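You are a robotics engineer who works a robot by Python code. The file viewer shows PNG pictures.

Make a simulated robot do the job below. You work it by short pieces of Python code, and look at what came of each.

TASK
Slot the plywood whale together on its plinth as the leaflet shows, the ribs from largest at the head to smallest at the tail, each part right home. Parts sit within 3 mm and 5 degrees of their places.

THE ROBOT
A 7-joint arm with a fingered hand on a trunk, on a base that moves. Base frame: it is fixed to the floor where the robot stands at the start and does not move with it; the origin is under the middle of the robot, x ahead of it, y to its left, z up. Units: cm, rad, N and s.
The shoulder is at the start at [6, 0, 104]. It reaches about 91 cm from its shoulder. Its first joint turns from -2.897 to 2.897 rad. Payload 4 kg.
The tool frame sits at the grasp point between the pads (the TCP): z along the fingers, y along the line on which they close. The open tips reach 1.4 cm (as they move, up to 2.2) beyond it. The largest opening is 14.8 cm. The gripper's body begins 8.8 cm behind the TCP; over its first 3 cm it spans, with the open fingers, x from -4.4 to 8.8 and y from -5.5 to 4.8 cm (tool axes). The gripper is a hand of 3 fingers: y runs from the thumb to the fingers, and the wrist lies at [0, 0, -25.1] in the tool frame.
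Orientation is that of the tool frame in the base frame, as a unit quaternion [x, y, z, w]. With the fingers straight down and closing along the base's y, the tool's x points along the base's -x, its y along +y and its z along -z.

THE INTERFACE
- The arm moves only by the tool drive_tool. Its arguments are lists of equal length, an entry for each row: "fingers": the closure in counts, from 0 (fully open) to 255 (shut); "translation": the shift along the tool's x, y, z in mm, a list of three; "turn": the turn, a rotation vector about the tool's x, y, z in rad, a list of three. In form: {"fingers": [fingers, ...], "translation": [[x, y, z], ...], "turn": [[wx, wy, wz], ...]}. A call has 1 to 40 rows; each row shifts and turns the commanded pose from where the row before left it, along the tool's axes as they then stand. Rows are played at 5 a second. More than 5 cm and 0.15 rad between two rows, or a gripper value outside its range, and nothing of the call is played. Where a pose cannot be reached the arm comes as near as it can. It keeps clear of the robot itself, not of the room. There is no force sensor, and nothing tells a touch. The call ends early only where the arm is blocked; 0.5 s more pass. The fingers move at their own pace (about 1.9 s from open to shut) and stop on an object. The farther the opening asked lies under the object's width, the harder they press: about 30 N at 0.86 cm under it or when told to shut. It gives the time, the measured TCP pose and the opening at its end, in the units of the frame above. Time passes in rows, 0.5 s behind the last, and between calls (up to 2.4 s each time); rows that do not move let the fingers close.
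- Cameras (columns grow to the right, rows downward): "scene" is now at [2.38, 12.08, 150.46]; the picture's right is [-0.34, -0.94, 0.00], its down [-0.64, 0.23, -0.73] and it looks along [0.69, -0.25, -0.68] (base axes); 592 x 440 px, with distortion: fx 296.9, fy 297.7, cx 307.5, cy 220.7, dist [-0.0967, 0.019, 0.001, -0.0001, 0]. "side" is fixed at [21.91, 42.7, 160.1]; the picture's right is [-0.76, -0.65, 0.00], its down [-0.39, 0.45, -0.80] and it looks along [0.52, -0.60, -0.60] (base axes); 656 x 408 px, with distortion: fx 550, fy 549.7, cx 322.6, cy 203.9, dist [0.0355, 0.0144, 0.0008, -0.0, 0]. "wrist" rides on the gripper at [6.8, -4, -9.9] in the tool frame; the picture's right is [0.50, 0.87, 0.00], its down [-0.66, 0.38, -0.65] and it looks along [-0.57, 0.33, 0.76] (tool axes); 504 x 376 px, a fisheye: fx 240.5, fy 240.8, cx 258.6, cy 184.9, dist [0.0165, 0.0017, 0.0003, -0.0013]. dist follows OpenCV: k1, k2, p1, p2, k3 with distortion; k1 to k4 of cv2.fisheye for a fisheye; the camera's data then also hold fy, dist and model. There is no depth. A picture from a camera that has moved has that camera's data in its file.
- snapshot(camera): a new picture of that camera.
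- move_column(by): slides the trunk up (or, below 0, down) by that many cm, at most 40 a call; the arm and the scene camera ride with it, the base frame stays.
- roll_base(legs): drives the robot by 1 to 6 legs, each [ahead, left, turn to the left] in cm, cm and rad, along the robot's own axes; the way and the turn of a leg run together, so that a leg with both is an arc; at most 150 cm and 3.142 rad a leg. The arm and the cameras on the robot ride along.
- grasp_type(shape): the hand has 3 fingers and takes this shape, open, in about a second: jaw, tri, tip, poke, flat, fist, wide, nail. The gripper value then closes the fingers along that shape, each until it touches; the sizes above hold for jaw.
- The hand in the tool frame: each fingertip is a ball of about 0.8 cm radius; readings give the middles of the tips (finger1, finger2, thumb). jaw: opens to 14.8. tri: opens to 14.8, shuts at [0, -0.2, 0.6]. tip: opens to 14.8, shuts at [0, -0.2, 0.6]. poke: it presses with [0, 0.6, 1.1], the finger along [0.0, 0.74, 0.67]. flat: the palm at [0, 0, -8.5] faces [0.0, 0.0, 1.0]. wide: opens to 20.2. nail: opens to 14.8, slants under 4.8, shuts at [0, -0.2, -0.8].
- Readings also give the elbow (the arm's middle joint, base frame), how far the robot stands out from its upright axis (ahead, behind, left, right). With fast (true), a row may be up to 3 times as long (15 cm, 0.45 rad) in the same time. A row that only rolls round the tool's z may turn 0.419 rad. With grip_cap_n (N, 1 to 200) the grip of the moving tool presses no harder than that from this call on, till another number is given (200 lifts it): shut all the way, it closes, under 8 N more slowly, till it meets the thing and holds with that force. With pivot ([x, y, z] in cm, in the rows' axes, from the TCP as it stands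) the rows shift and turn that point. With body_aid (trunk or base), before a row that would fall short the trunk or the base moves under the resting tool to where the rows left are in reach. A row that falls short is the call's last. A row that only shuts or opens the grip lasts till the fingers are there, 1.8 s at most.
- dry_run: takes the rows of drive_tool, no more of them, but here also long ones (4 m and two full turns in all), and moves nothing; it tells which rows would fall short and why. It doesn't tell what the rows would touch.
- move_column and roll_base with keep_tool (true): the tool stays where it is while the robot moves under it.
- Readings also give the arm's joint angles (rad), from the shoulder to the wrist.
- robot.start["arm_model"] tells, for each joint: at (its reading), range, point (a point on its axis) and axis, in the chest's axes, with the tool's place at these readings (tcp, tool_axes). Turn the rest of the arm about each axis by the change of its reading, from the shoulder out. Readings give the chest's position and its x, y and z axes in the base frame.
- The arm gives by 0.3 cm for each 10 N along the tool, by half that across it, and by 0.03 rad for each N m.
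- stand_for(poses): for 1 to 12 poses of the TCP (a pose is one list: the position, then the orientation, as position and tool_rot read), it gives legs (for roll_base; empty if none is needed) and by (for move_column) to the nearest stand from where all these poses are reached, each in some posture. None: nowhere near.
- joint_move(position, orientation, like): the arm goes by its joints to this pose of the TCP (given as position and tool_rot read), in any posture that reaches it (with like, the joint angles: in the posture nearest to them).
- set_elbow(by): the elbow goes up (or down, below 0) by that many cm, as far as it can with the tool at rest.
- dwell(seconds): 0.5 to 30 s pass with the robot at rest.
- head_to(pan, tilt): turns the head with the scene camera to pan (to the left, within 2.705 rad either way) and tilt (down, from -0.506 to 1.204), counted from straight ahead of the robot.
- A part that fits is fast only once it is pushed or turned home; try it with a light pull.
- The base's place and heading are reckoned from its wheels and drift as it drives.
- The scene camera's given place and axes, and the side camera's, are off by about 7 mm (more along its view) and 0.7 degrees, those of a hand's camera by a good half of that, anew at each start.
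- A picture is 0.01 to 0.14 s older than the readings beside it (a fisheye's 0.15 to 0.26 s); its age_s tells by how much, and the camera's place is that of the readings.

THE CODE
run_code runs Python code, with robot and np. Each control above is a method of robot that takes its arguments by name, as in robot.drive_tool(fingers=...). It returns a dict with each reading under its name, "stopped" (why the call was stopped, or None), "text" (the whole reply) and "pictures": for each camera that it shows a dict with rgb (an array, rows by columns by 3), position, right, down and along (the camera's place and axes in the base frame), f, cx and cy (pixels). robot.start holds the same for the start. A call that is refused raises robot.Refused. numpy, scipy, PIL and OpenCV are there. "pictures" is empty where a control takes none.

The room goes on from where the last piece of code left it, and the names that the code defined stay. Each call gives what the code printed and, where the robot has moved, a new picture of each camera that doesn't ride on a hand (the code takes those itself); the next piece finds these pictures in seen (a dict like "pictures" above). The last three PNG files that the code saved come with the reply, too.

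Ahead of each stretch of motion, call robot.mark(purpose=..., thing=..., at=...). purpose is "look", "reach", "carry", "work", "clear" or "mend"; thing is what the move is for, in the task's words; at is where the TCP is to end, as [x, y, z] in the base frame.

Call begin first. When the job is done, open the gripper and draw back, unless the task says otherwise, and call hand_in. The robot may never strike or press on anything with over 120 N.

Request:
begin()

```text
The code runs in /workdir/runs/start0.
t: 0.0
position: [34.85, -18.31, 111.33]
tool_rot: [0.0, 1.0, 0.0, 0.0]
opening: 14.82
shape: jaw
fingertips: [[7.09, 4.17, 0.59], [-7.06, 4.15, 0.61], [0.07, -8.25, 0.67]]
joint angles: [-0.689, -0.154, -1.124, 1.782, -0.14, 1.429, -1.983]
elbow: [5.13, -4.63, 137.47]
trunk travel left (down, up): [-47.5, 11.5]
robot x, y, heading: [-0.29, -0.28, -0.004]
stands out: [43.2, 28.5, 31.4, 27.4]
chest position: [-0.03, -0.02, 103.89]
chest axes: [[1.0, 0.0, 0.0], [0.0, 1.0, 0.0], [0.0, 0.0, 1.0]]
head pan, tilt: [-0.346, 0.747]
at 0 s; pictures: scene, side
```

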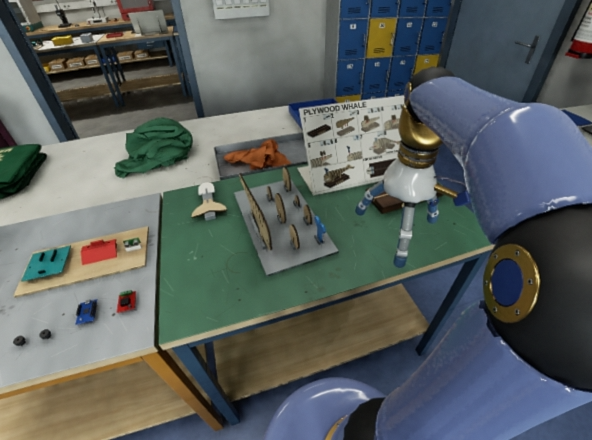

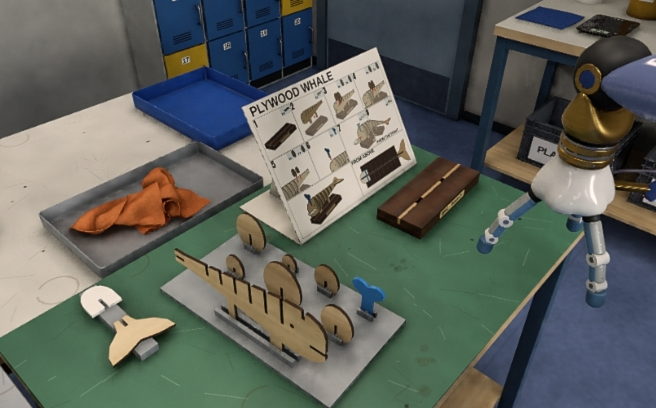

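```python
import numpy as np, cv2
from PIL import Image
print(robot.start.keys())
print(robot.start['arm_model'])
for k,v in robot.start['pictures'].items():
    print(k, {a:b for a,b in v.items() if a!='rgb'}, v['rgb'].shape)
def up(img, box, s, name):
    x0,y0,x1,y1=box
    im=cv2.resize(img[y0:y1,x0:x1],None,fx=s,fy=s,interpolation=cv2.INTER_CUBIC)
    Image.fromarray(im).save(name)
P=robot.start['pictures']
up(P['side']['rgb'],(230,35,490,255),5,'a.png')
up(P['side']['rgb'],(60,200,420,408),4,'b.png')
up(P['scene']['rgb'],(180,85,440,285),5,'c.png')
```

```text
dict_keys(['stopped', 'text', 't', 'position', 'tool_rot', 'opening', 'shape', 'fingertips', 'joint angles', 'elbow', 'trunk travel left (down, up)', 'robot x, y, heading', 'stands out', 'chest position', 'chest axes', 'head pan, tilt', 'pictures', 'arm_model'])
{'at': [-0.68853, -0.15307, -1.12486, 1.78128, -0.13928, 1.42855, -1.98252], 'range': [[-2.86234, 2.86234], [-1.46608, 2.05949], [-2.56563, 2.56563], [0.03491, 2.56563], [-2.86234, 2.86234], [-2.00713, 2.00713], [-3.00197, 3.00197]], 'point': [[6.0, 0.0, -16.17], [6.0, 0.0, 0.02], [4.81, -0.98, 10.0], [5.33, -4.82, 33.53], [14.99, -9.59, 35.63], [34.94, -18.3, 32.51], [34.93, -18.3, 25.51]], 'axis': [[0.0, 0.0, -1.0], [-0.6354, 0.7722, 0.0], [-0.1177, -0.0969, 0.9883], [0.4144, 0.8996, 0.1376], [0.9071, -0.3962, -0.1421], [0.4002, 0.9164, 0.0001], [-0.0003, 0.0003, -1.0]], 'slides': [False, False, False, False, False, False, False], 'tcp': [34.93, -18.29, 7.44], 'tool_axes': [[-1.0, 0.0, 0.0003], [0.0, 1.0, 0.0003], [-0.0003, 0.0003, -1.0]]}
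scene {'position': array([  2.38,  12.08, 150.46]), 'right': array([-0.3392, -0.9407,  0.    ]), 'down': array([-0.6386,  0.2303, -0.7343]), 'along': array([ 0.6907, -0.2491, -0.6788]), 'f': 296.9, 'cx': 307.5, 'cy': 220.7, 'fy': 297.7, 'dist': array([-0.0967,  0.019 ,  0.001 , -0.0001,  0.    ]), 'model': 'radial', 'age_s': 0.024} (440, 592, 3)
wrist {'position': array([ 28.11, -22.39, 121.36]), 'right': array([-4.999e-01,  8.660e-01,  4.000e-04]), 'down': array([0.6548, 0.3777, 0.6546]), 'along': array([ 0.5667,  0.3276, -0.7559]), 'f': 240.5, 'cx': 258.6, 'cy': 184.9, 'fy': 240.8, 'dist': array([ 0.0165,  0.0017,  0.0003, -0.0013]), 'model': 'fisheye', 'age_s': 0.206} (376, 504, 3)
side {'position': array([ 21.91,  42.7 , 160.1 ]), 'right': array([-0.7563, -0.6542,  0.    ]), 'down': array([-0.3932,  0.4545, -0.7993]), 'along': array([ 0.5229, -0.6045, -0.601 ]), 'f': 550.0, 'cx': 322.6, 'cy': 203.9, 'fy': 549.7, 'dist': array([ 0.0355,  0.0144,  0.0008, -0.    ,  0.    ]), 'model': 'radial', 'age_s': 0.034} (408, 656, 3)
at 0 s; pictures: a.png, b.png, c.png
```

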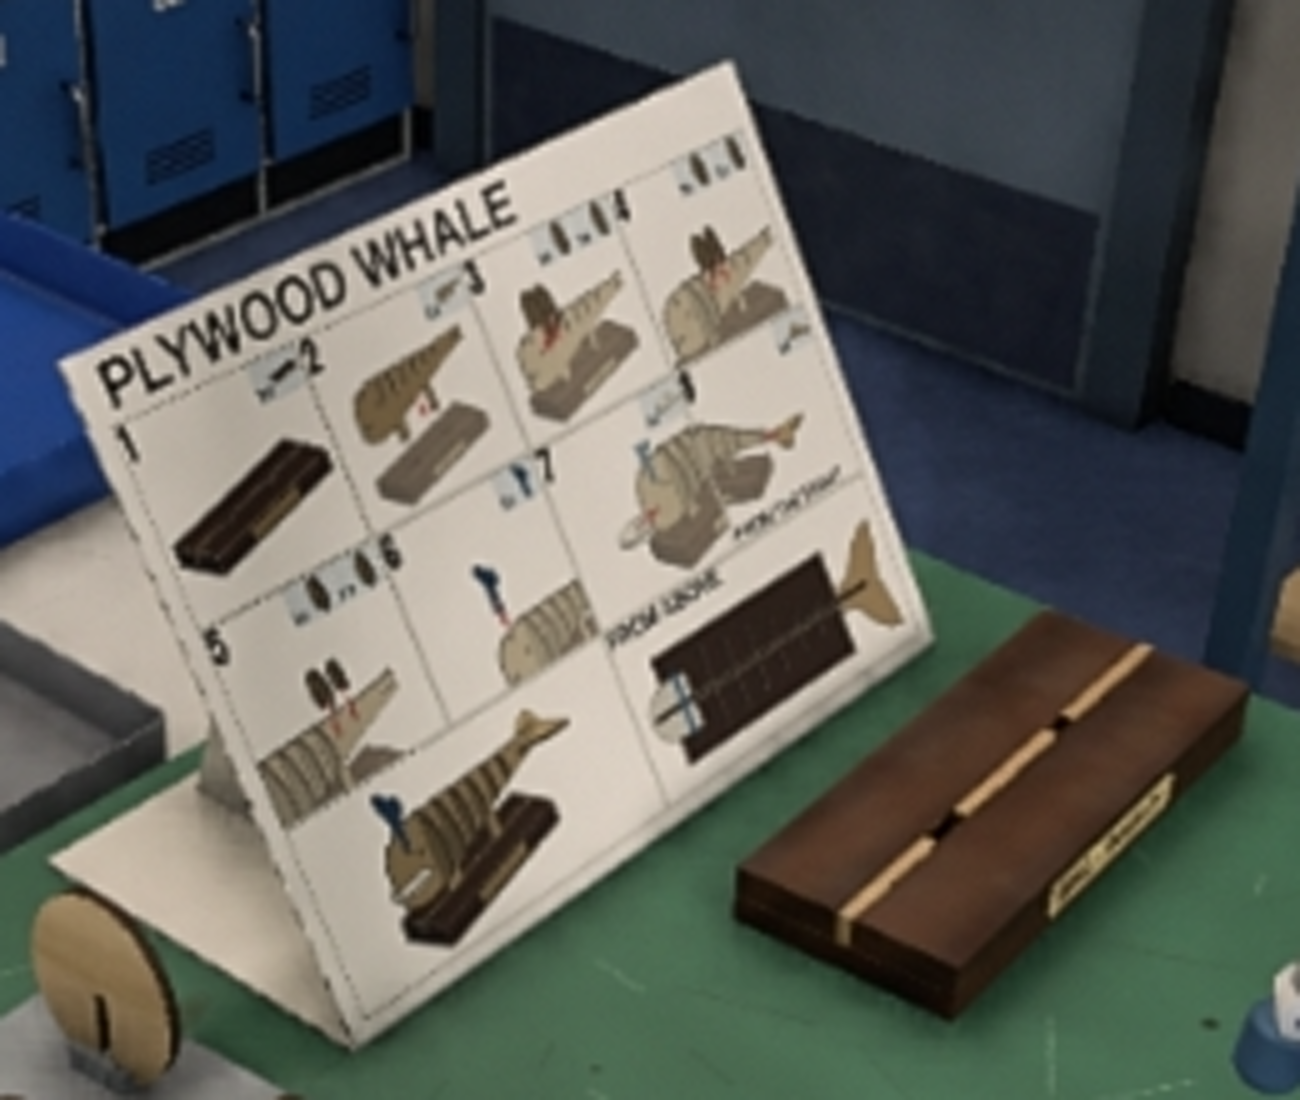

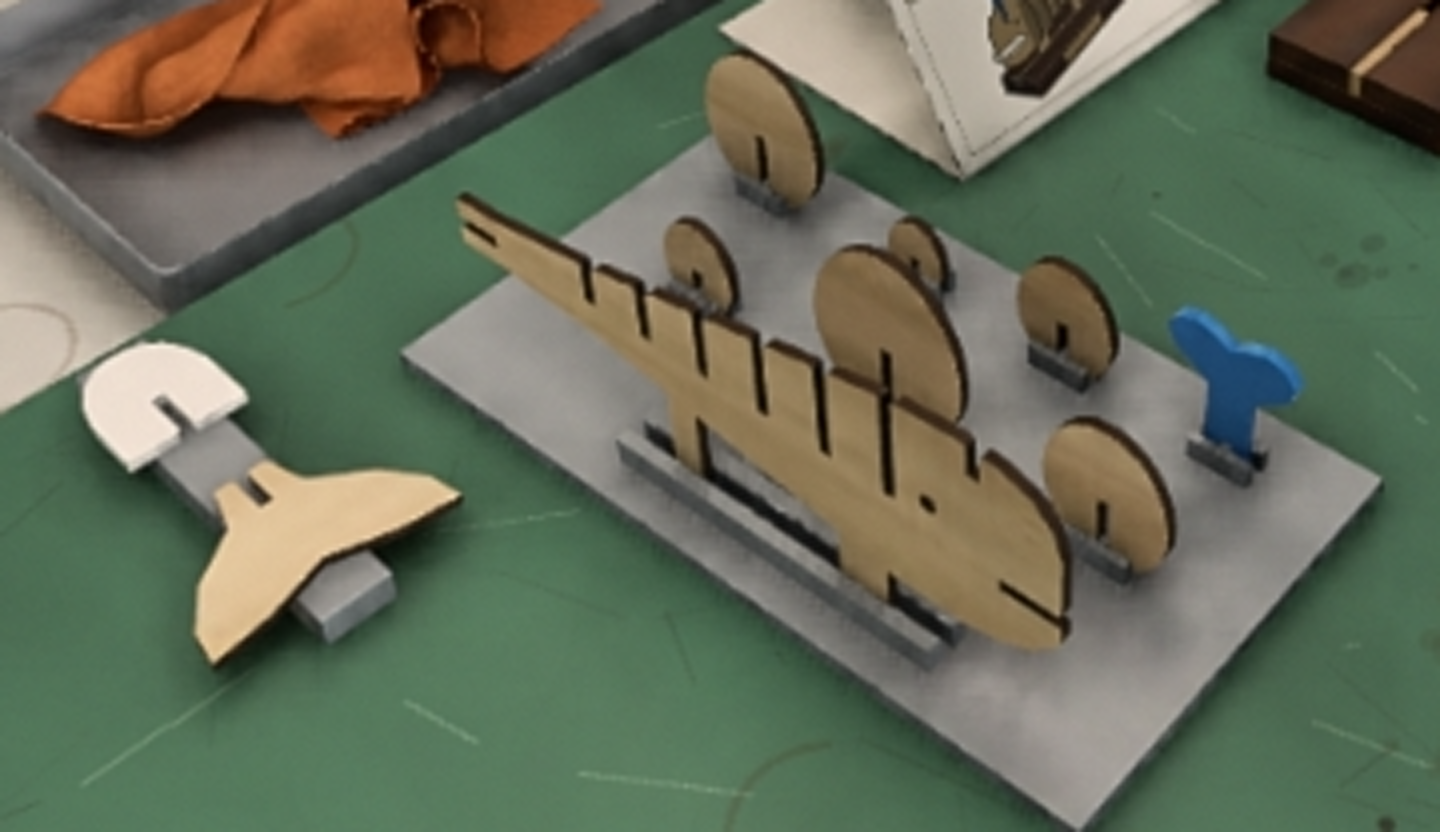

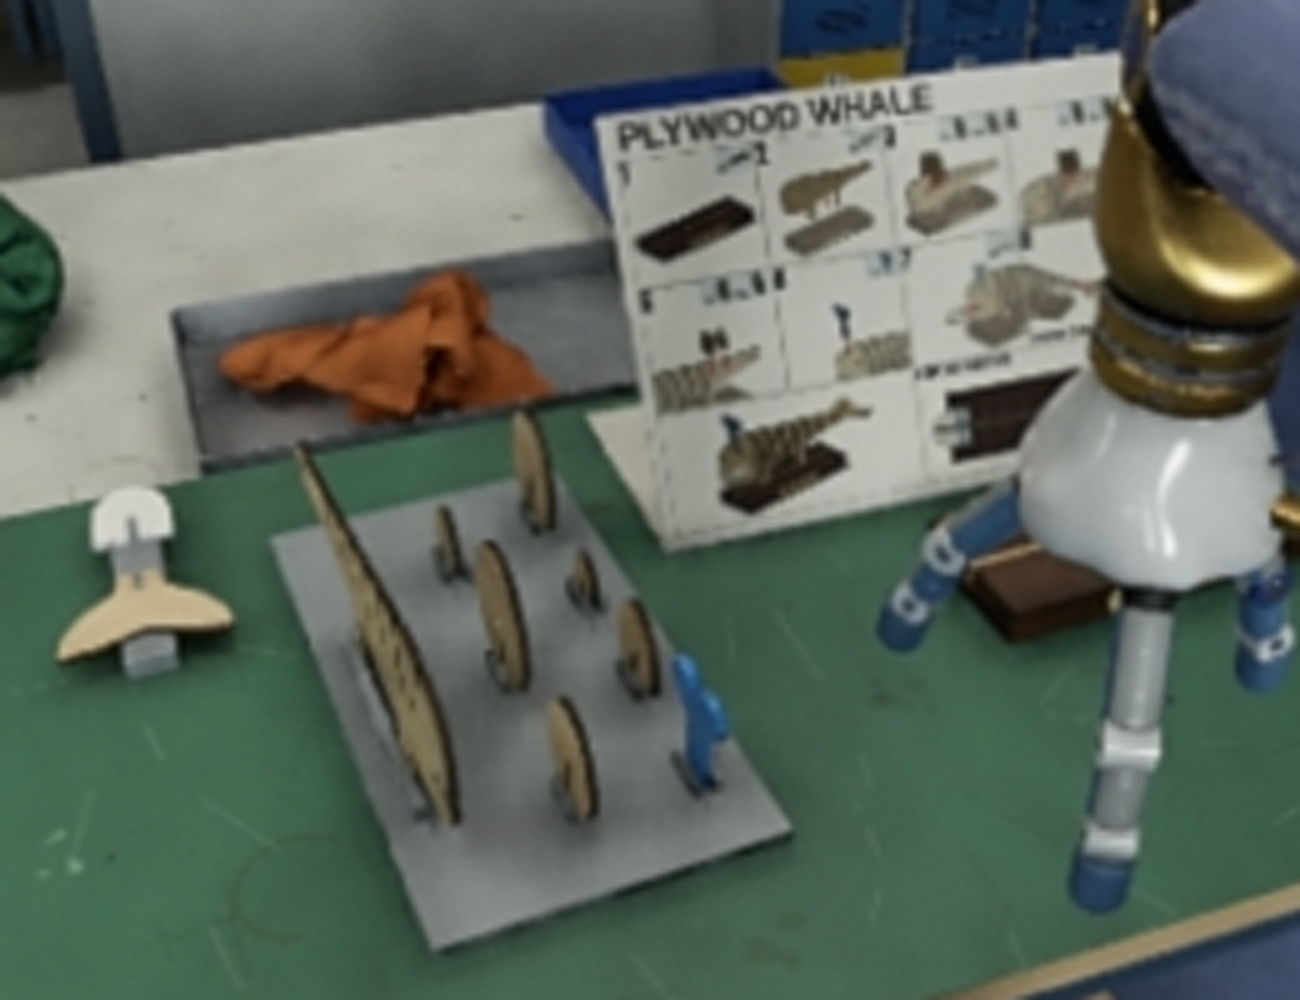

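```python
from scipy.spatial.transform import Rotation as Rot
from scipy.optimize import least_squares
def snap(cam,n=1):
    ims=[]
    for i in range(n):
        r=robot.snapshot(camera=cam); p=r['pictures'][cam]; ims.append(p['rgb'].astype(np.float32))
    p=dict(p); p['rgb']=np.clip(np.mean(ims,0)+.5,0,255).astype(np.uint8); p['rgbf']=np.mean(ims,0); p['read']={k:v for k,v in r.items() if k!='pictures'}
    return p
def camR(p):
    R=np.array([p['right'],p['down'],p['along']],float)
    U,S,Vt=np.linalg.svd(R); return U@Vt
def Kof(p): return np.array([[p['f'],0,p['cx']],[0,p['fy'],p['cy']],[0,0,1.]])
def proj(p,X):
    X=np.atleast_2d(np.array(X,float)); Xc=(X-p['position'])@camR(p).T
    if p['model']=='fisheye':
        r=np.hypot(Xc[:,0],Xc[:,1]); th=np.arctan2(r,Xc[:,2]); k=p['dist']
        td=th*(1+k[0]*th**2+k[1]*th**4+k[2]*th**6+k[3]*th**8)
        s=td/np.maximum(r,1e-9)
        return np.c_[p['f']*Xc[:,0]*s+p['cx'],p['fy']*Xc[:,1]*s+p['cy']]
    uv,_=cv2.projectPoints(Xc,np.zeros(3),np.zeros(3),Kof(p),np.array(p['dist'],float)); return uv[:,0]
def ray(p,uv):
    uv=np.atleast_2d(np.array(uv,float))
    if p['model']=='fisheye':
        x=(uv[:,0]-p['cx'])/p['f']; y=(uv[:,1]-p['cy'])/p['fy']; td=np.hypot(x,y); th=td.copy(); k=p['dist']
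        for i in range(20): th=td/(1+k[0]*th**2+k[1]*th**4+k[2]*th**6+k[3]*th**8)
        s=np.sin(th)/np.maximum(td,1e-9); d=np.c_[x*s,y*s,np.cos(th)]
    else:
        n=cv2.undistortPointsIter(uv[:,None,:],Kof(p),np.array(p['dist'],float),None,None,(3,100,1e-9))[:,0]
        d=np.c_[n,np.ones(len(n))]; d/=np.linalg.norm(d,axis=1)[:,None]
    return d@camR(p)
def onz(p,uv,z):
    d=ray(p,uv); t=(z-p['position'][2])/d[:,2]; return p['position']+d*t[:,None]
def onplane(p,uv,p0,n):
    d=ray(p,uv); t=((np.array(p0)-p['position'])@n)/(d@n); return p['position']+d*t[:,None]
def tri(obs):
    A=np.zeros((3,3)); b=np.zeros(3)
    for p,uv in obs:
        d=ray(p,uv)[0]; M=np.eye(3)-np.outer(d,d); A+=M; b+=M@p['position']
    X=np.linalg.solve(A,b)
    return X,[np.round(proj(p,X)[0]-uv,1) for p,uv in obs]
def zoom(p,box,s,name,pts=None,grid=10,lines=None):
    x0,y0,x1,y1=box; img=p['rgb']
    im=cv2.resize(img[y0:y1,x0:x1],None,fx=s,fy=s,interpolation=cv2.INTER_CUBIC).copy()
    T=lambda u,v:((u-x0+.5)*s-.5,(v-y0+.5)*s-.5)
    if grid:
        for u in range((x0//grid+1)*grid,x1,grid):
            a=int(round(T(u,0)[0])); cv2.line(im,(a,0),(a,8),(255,255,0),1); 
            if (u//grid)%2==0 or s*grid>45: cv2.putText(im,str(u),(a-12,20),0,.4,(255,255,0),1)
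        for v in range((y0//grid+1)*grid,y1,grid):
            a=int(round(T(0,v)[1])); cv2.line(im,(0,a),(8,a),(255,255,0),1); 
            if (v//grid)%2==0 or s*grid>45: cv2.putText(im,str(v),(10,a+4),0,.4,(255,255,0),1)
    if pts is not None:
        for u,v in pts:
            a,b=T(u,v); cv2.circle(im,(int(round(a)),int(round(b))),2,(255,0,0),-1)
    if lines is not None:
        for L in lines:
            q=np.array([T(u,v) for u,v in L]); cv2.polylines(im,[np.round(q*16).astype(np.int32)],False,(255,0,255),1,cv2.LINE_AA,4)
    Image.fromarray(im).save(name)
S0=snap('side',6); C0=snap('scene',6); W0=snap('wrist',6)
print(S0['read']['t'],W0['read']['t'])
zoom(W0,(0,0,504,376),3,'a.png',grid=20)
zoom(S0,(230,35,430,255),6,'b.png')
```

```text
Traceback (most recent call last):
  File "code2", line 61, in <module>
    print(S0['read']['t'],W0['read']['t'])
          ~~~~~~~~~~^^^^^
KeyError: 't'
at 0 s; pictures: none, as the robot has not moved
```

```python
print(W0['read'])
zoom(W0,(0,0,504,376),3,'a.png',grid=20)
zoom(S0,(230,35,430,255),6,'b.png')
```

```text
{'stopped': None, 'text': 'taken', 'taken': ''}
at 0 s; pictures: a.png, b.png
```

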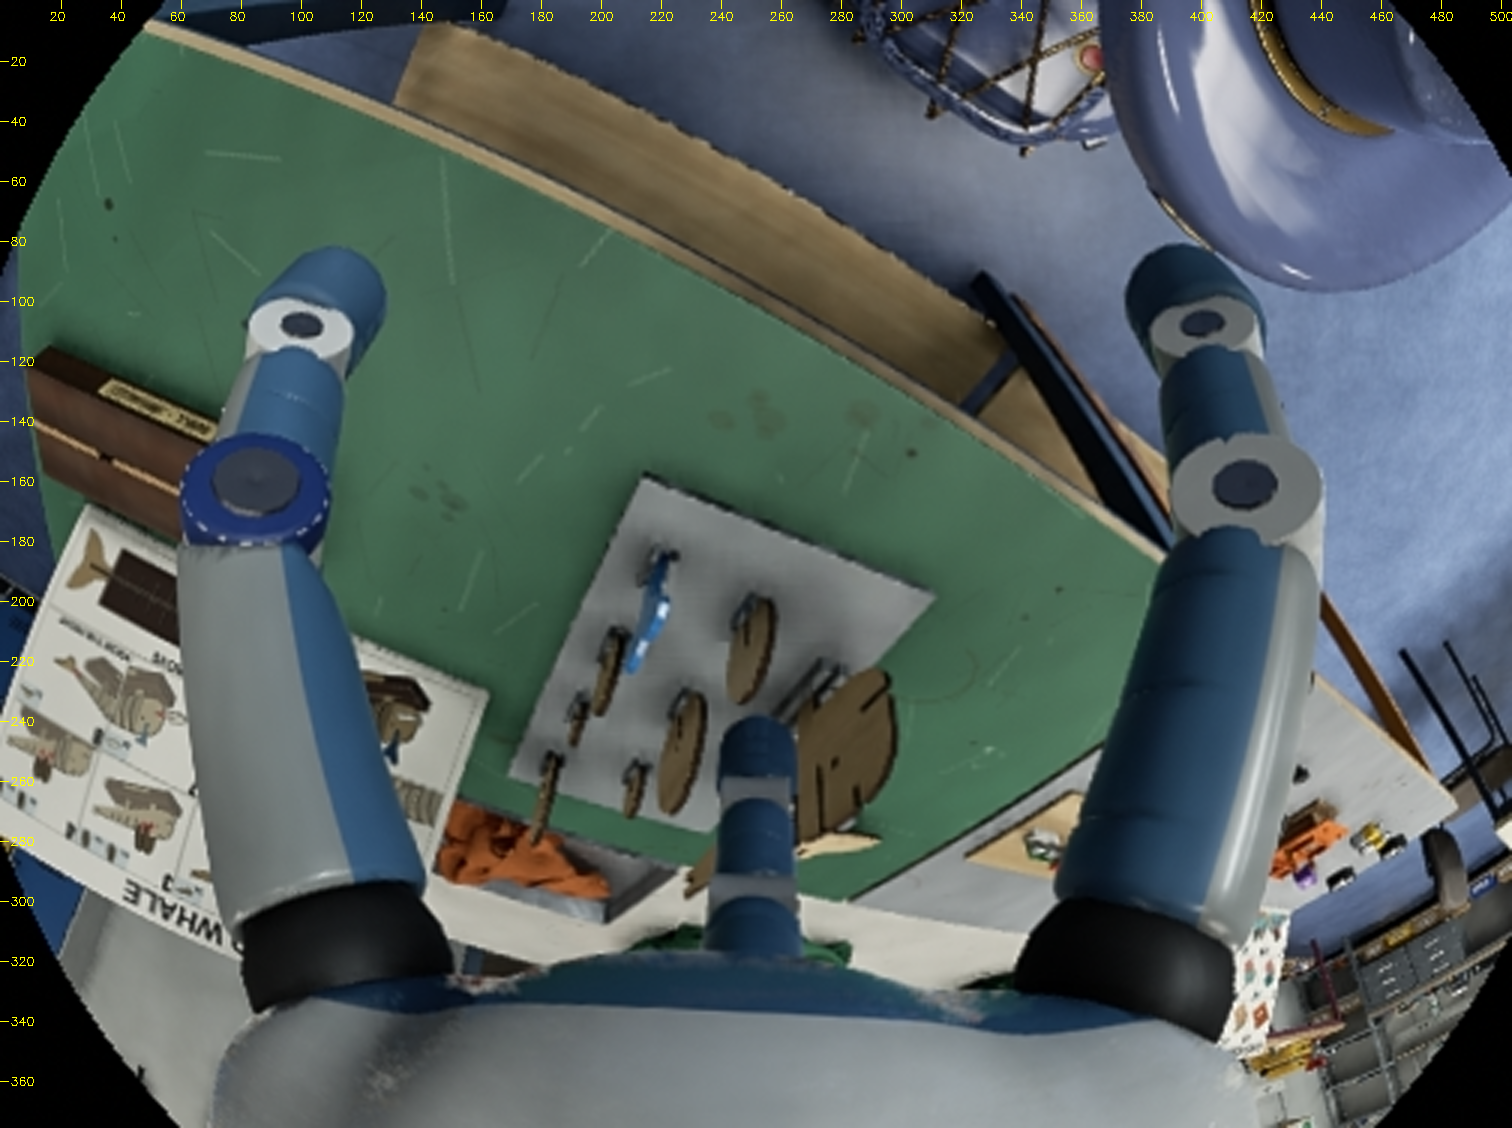

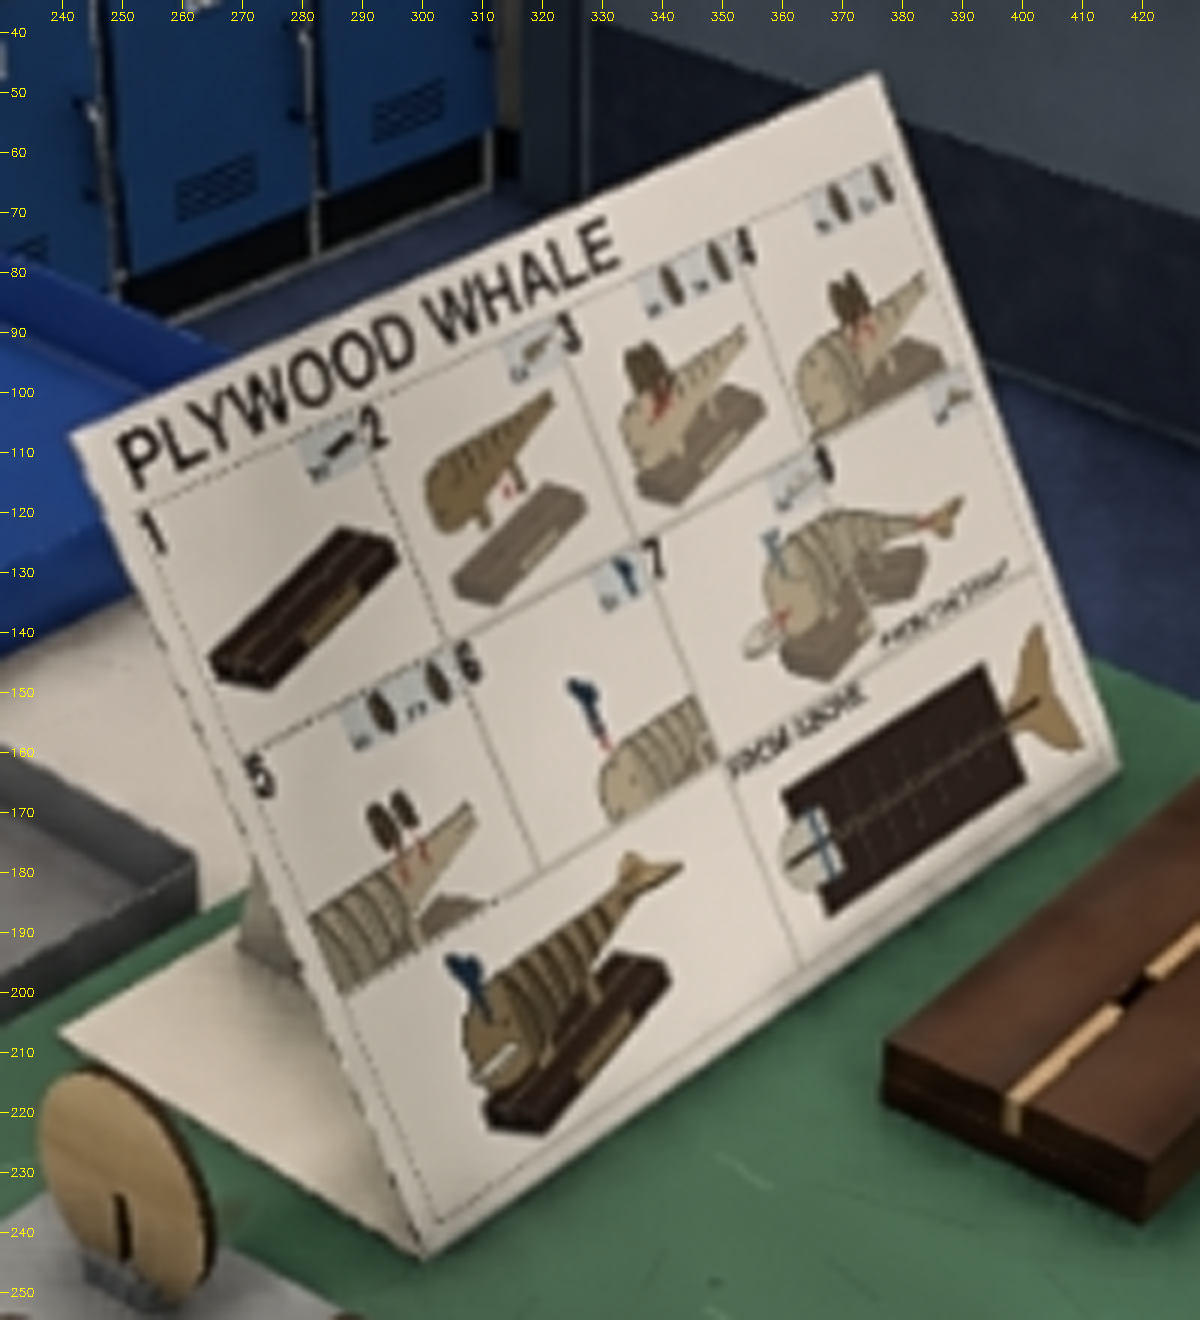

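```python
zoom(S0,(150,200,330,370),8,'a.png')
zoom(S0,(250,240,420,408),8,'b.png')
zoom(S0,(365,145,495,250),10,'c.png')
```

```text
at 0 s; pictures: a.png, b.png, c.png
```

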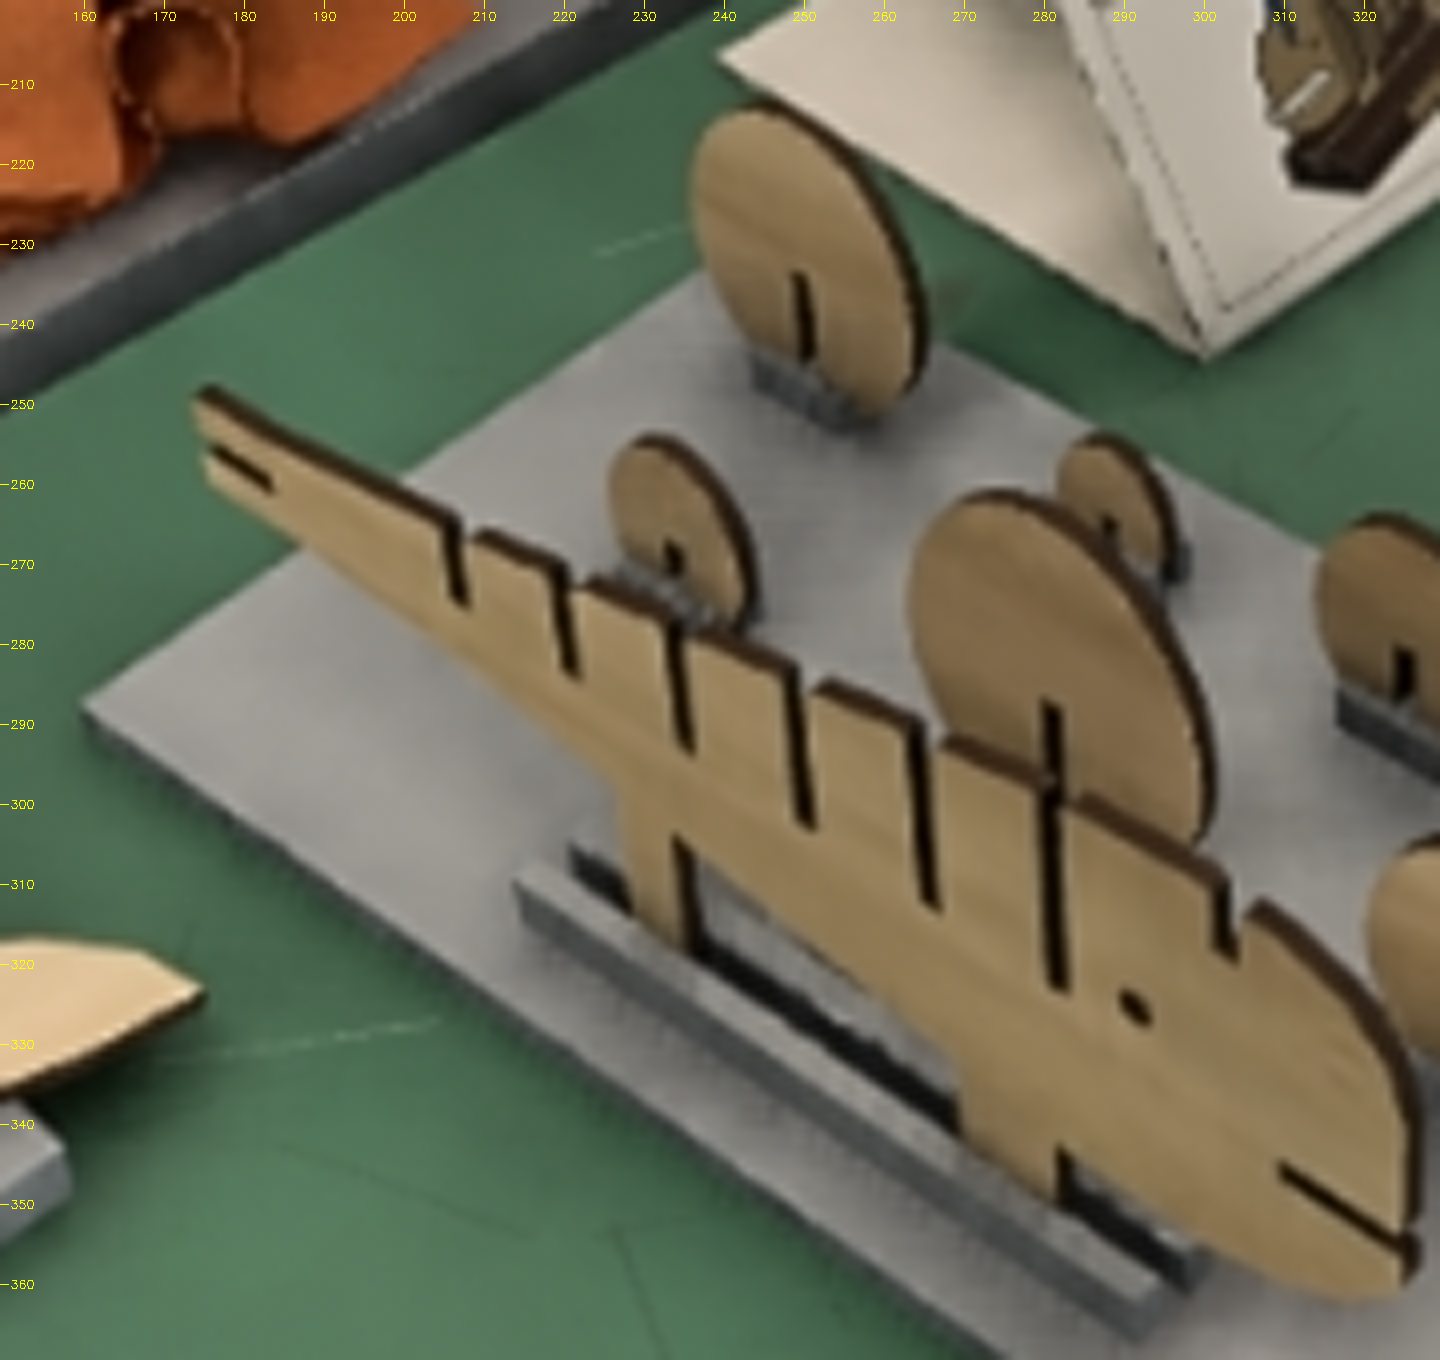

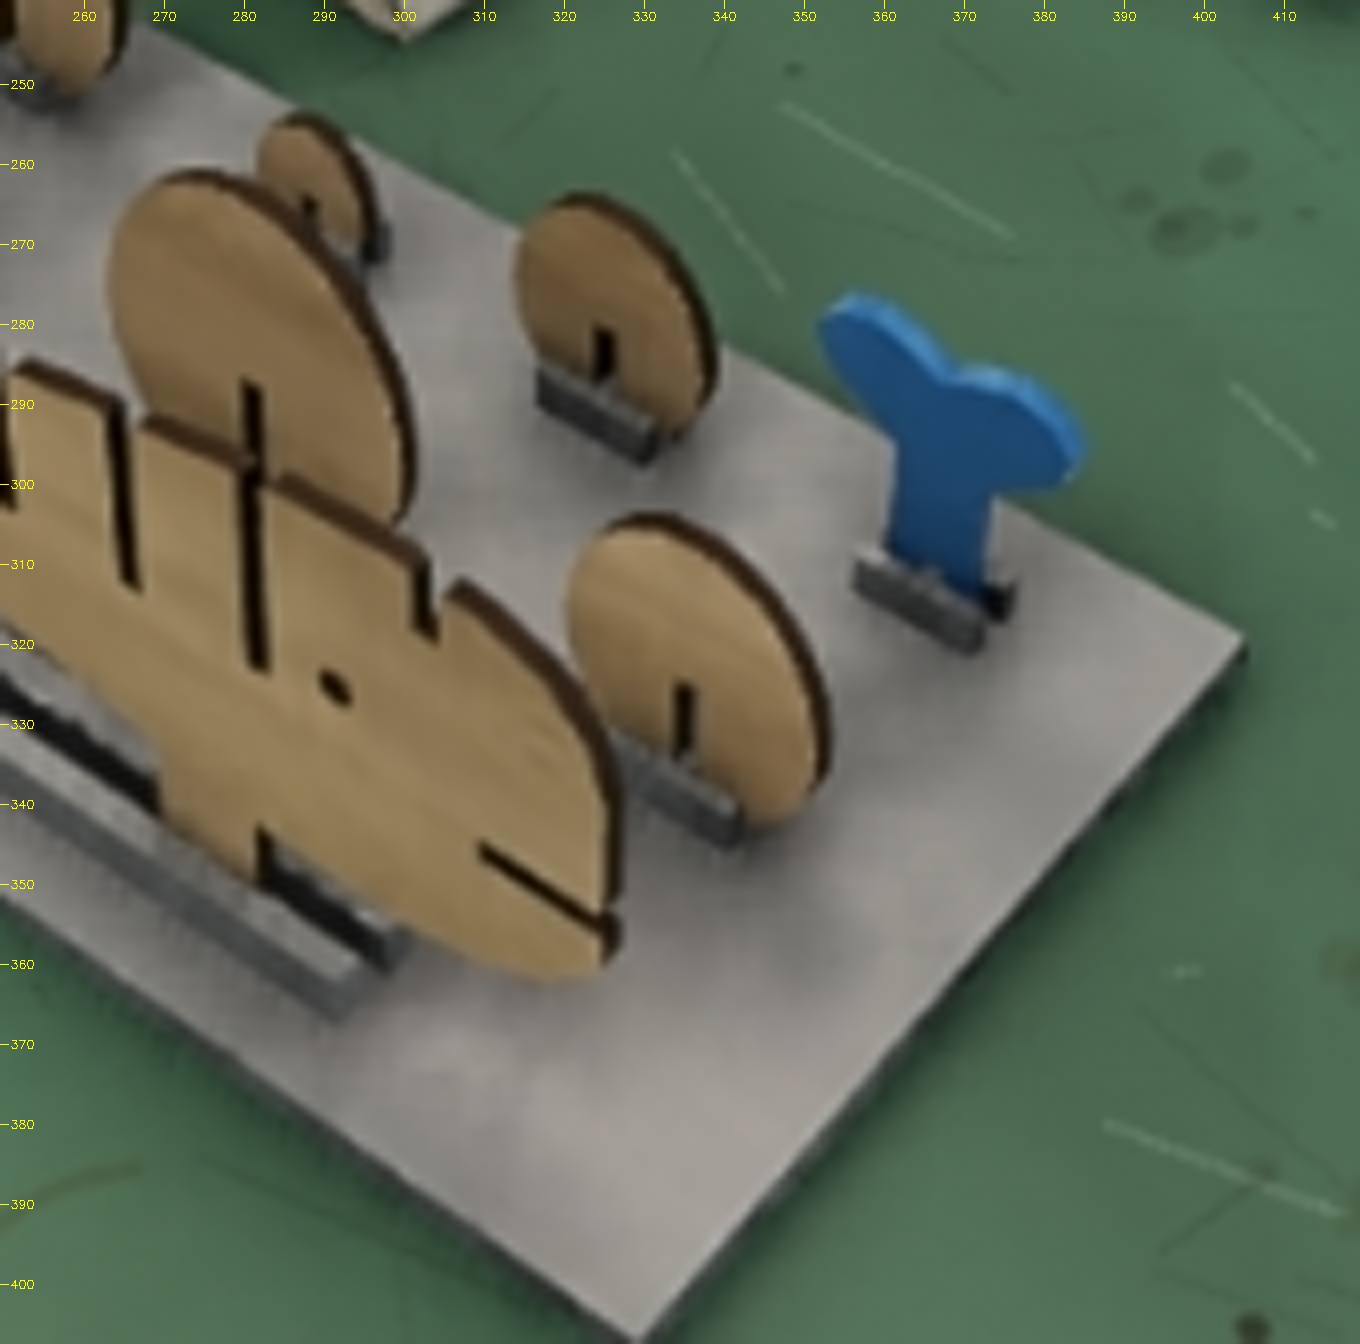

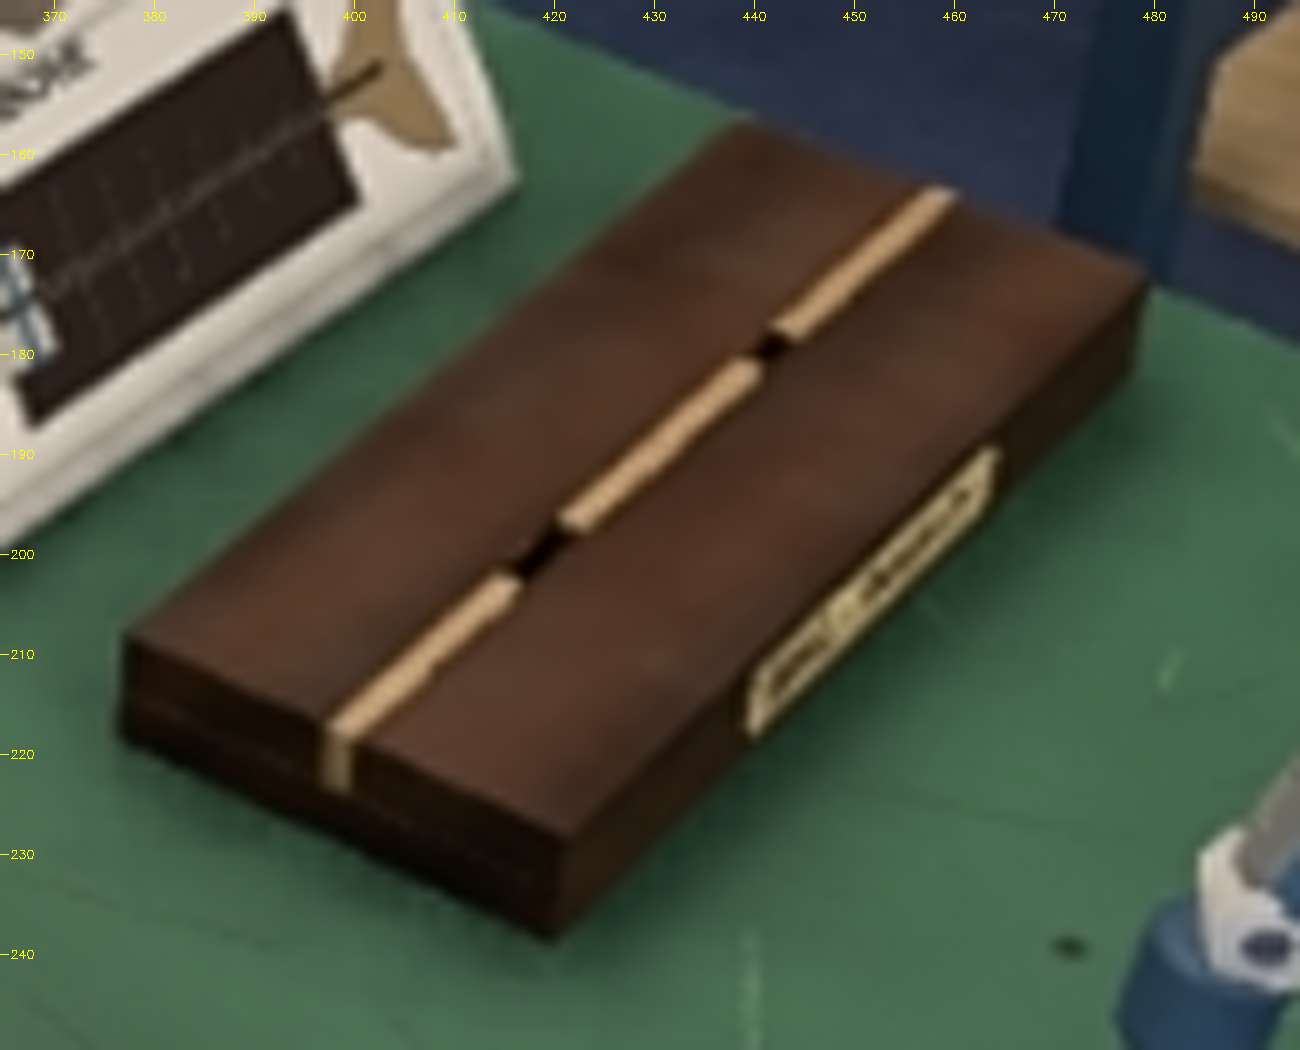

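```python
zoom(C0,(225,160,350,282),10,'a.png')
zoom(W0,(160,150,320,305),8,'b.png')
zoom(S0,(70,275,190,375),11,'c.png')
```

```text
at 0 s; pictures: a.png, b.png, c.png
```

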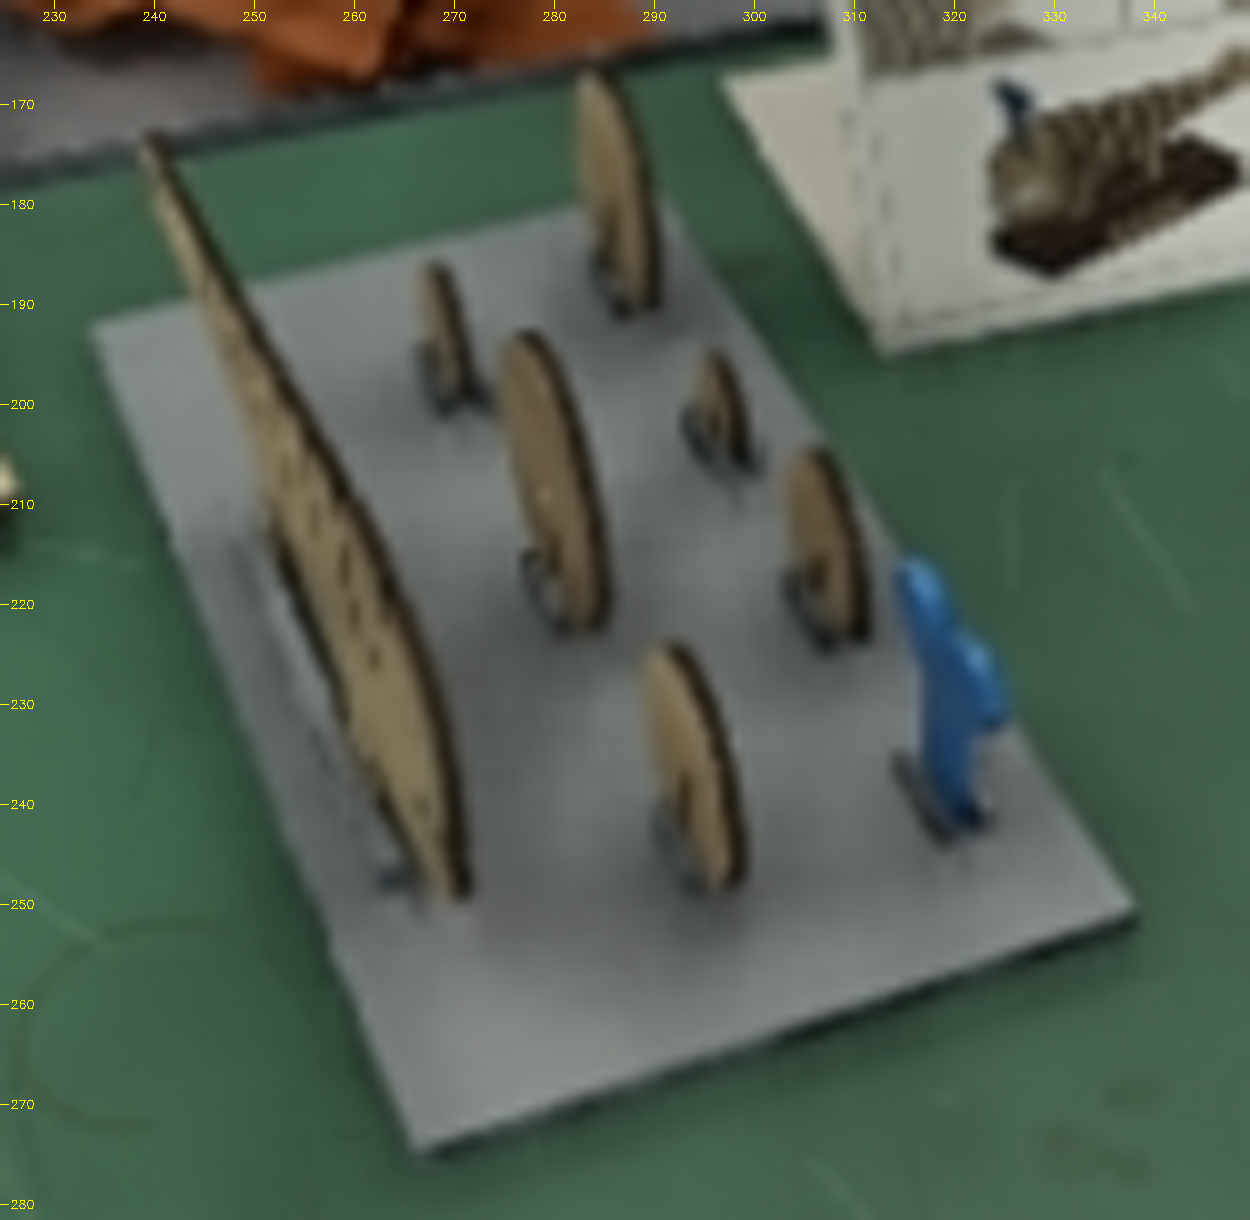

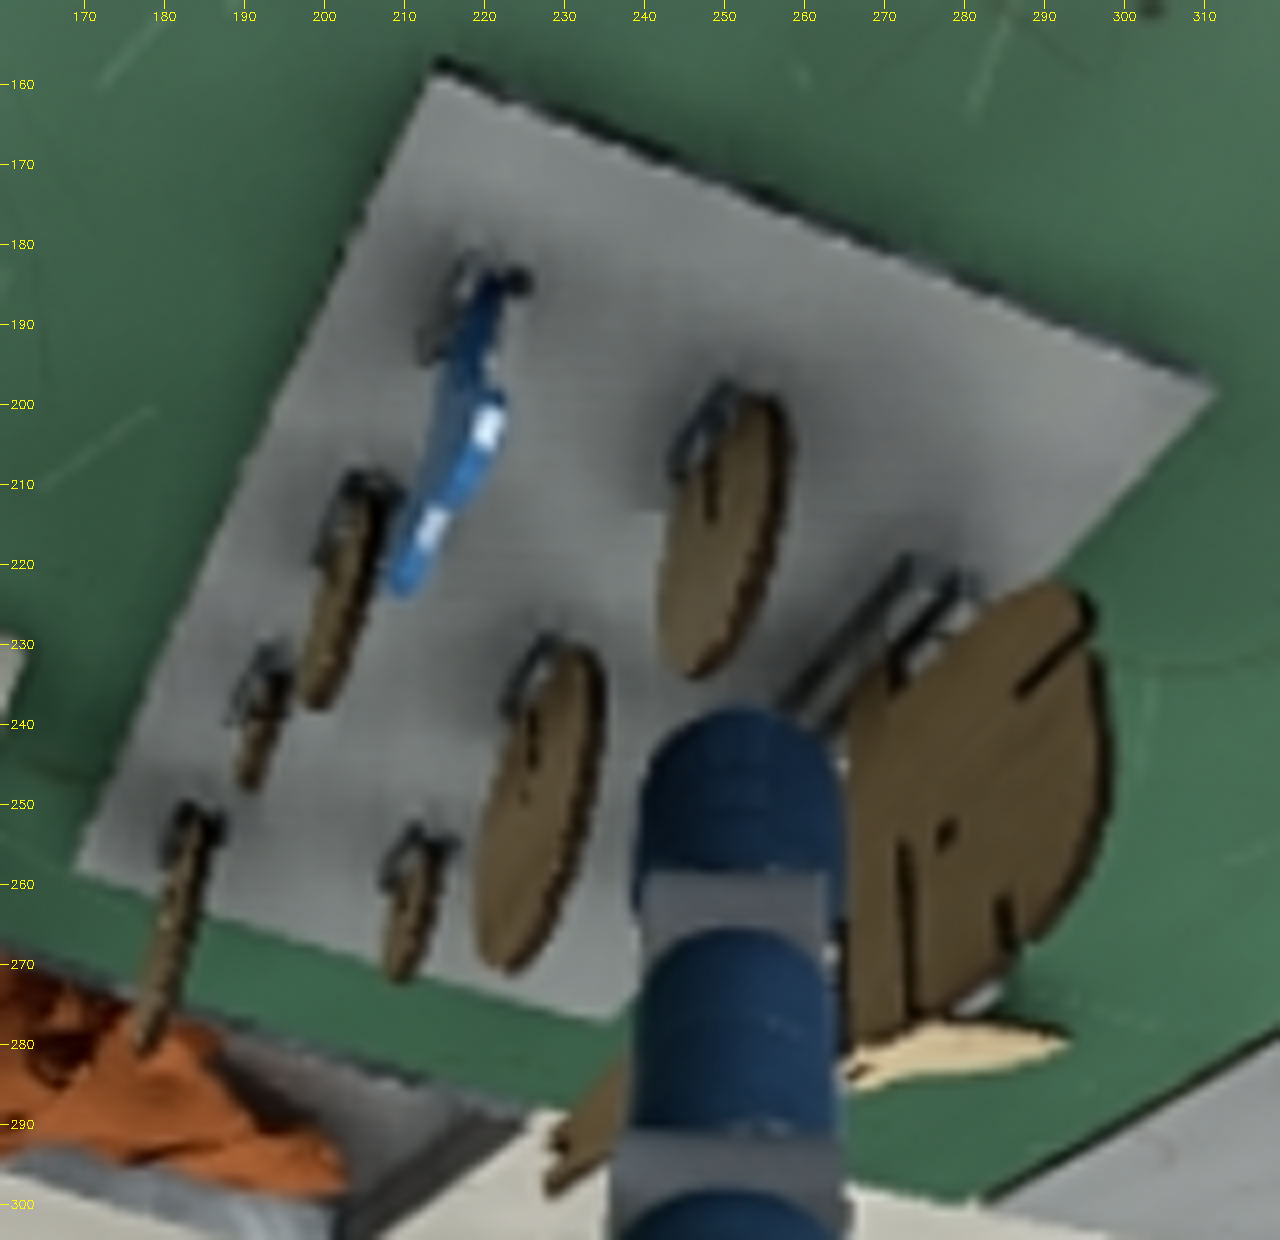

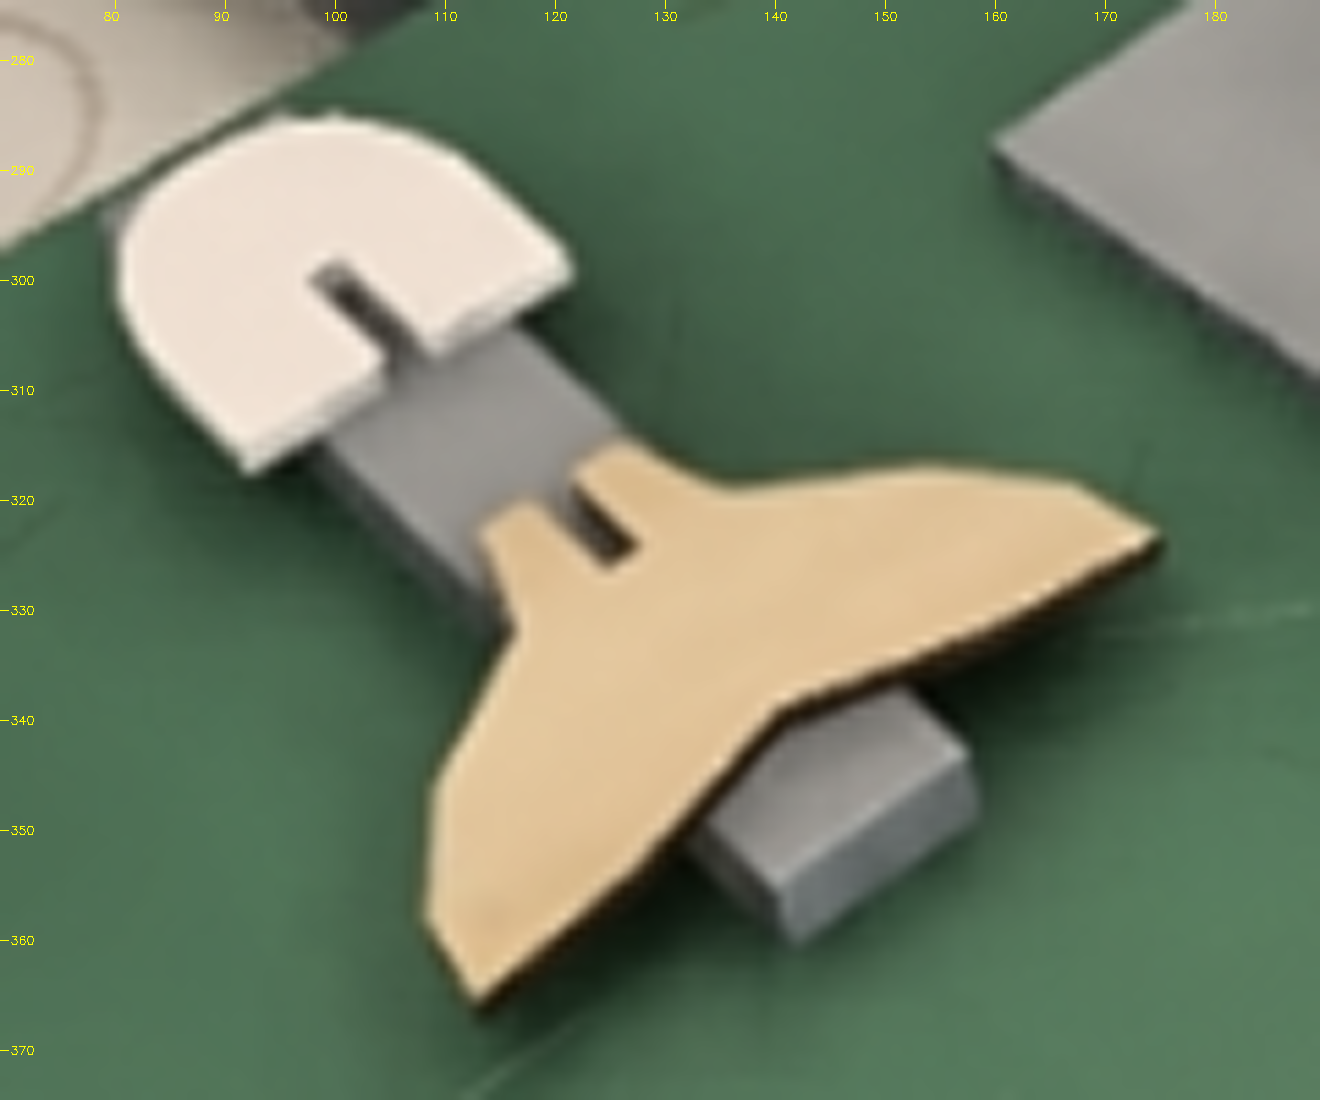

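```python
np.set_printoptions(precision=2,suppress=True,linewidth=160)
LM={
'trayA':[(S0,(404.8,319.0)),(C0,(338.0,250.3)),(W0,(213.3,158.8))],
'trayB':[(S0,(329.3,406.3)),(C0,(266.3,274.5)),(W0,(311.5,198.8))],
'trayC':[(S0,(159.8,287.8)),(C0,(233.5,192.3))],
'leafBL':[(S0,(300.3,244.3)),(C0,(313.0,195.0))],
'leafFoot':[(S0,(239.2,206.5)),(C0,(296.7,167.8))],
'leafTL':[(S0,(241.0,107.0)),(C0,(299.3,108.3))],
'eye':[(S0,(291.3,325.5)),(C0,(262,225.5)),(W0,(277.7,253.7))],
'tail':[(S0,(174.8,248.5)),(C0,(239.5,173)),(W0,(228.3,298.5))],
}
for k,o in LM.items(): print(k,*tri(o))
zoom(C0,(345,150,480,280),9,'a.png')
zoom(S0,(460,180,630,320),8,'b.png')
zoom(W0,(0,100,180,260),7,'c.png')
```

```text
trayA [ 54.35 -16.79  84.47] [array([-1.6,  0.7]), array([ 1.6, -0.4]), array([1.3, 0.3])]
trayB [53.06  5.46 84.73] [array([-1.4,  1.9]), array([ 1.3, -1.4]), array([ 1. , -0.5])]
trayC [91.43  8.11 86.29] [array([-0. ,  2.7]), array([ 0.4, -1.3])]
leafBL [ 80.78 -18.4   85.62] [array([0. , 1.7]), array([ 0.3, -0.9])]
leafFoot [ 99.16 -18.39  86.05] [array([-0. ,  2.1]), array([ 0.4, -1.1])]
leafTL [ 95.57 -18.7  111.6 ] [array([-0.1,  1.8]), array([ 0.3, -1. ])]
eye [63.19  3.04 93.44] [array([-2.7,  0.9]), array([ 2.2, -1.4]), array([ 2.1, -0.9])]
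tail [90.95  4.19 93.85] [array([-2.5,  1.6]), array([ 2.4, -1.2]), array([ 1.6, -0.2])]
at 0 s; pictures: a.png, b.png, c.png
```

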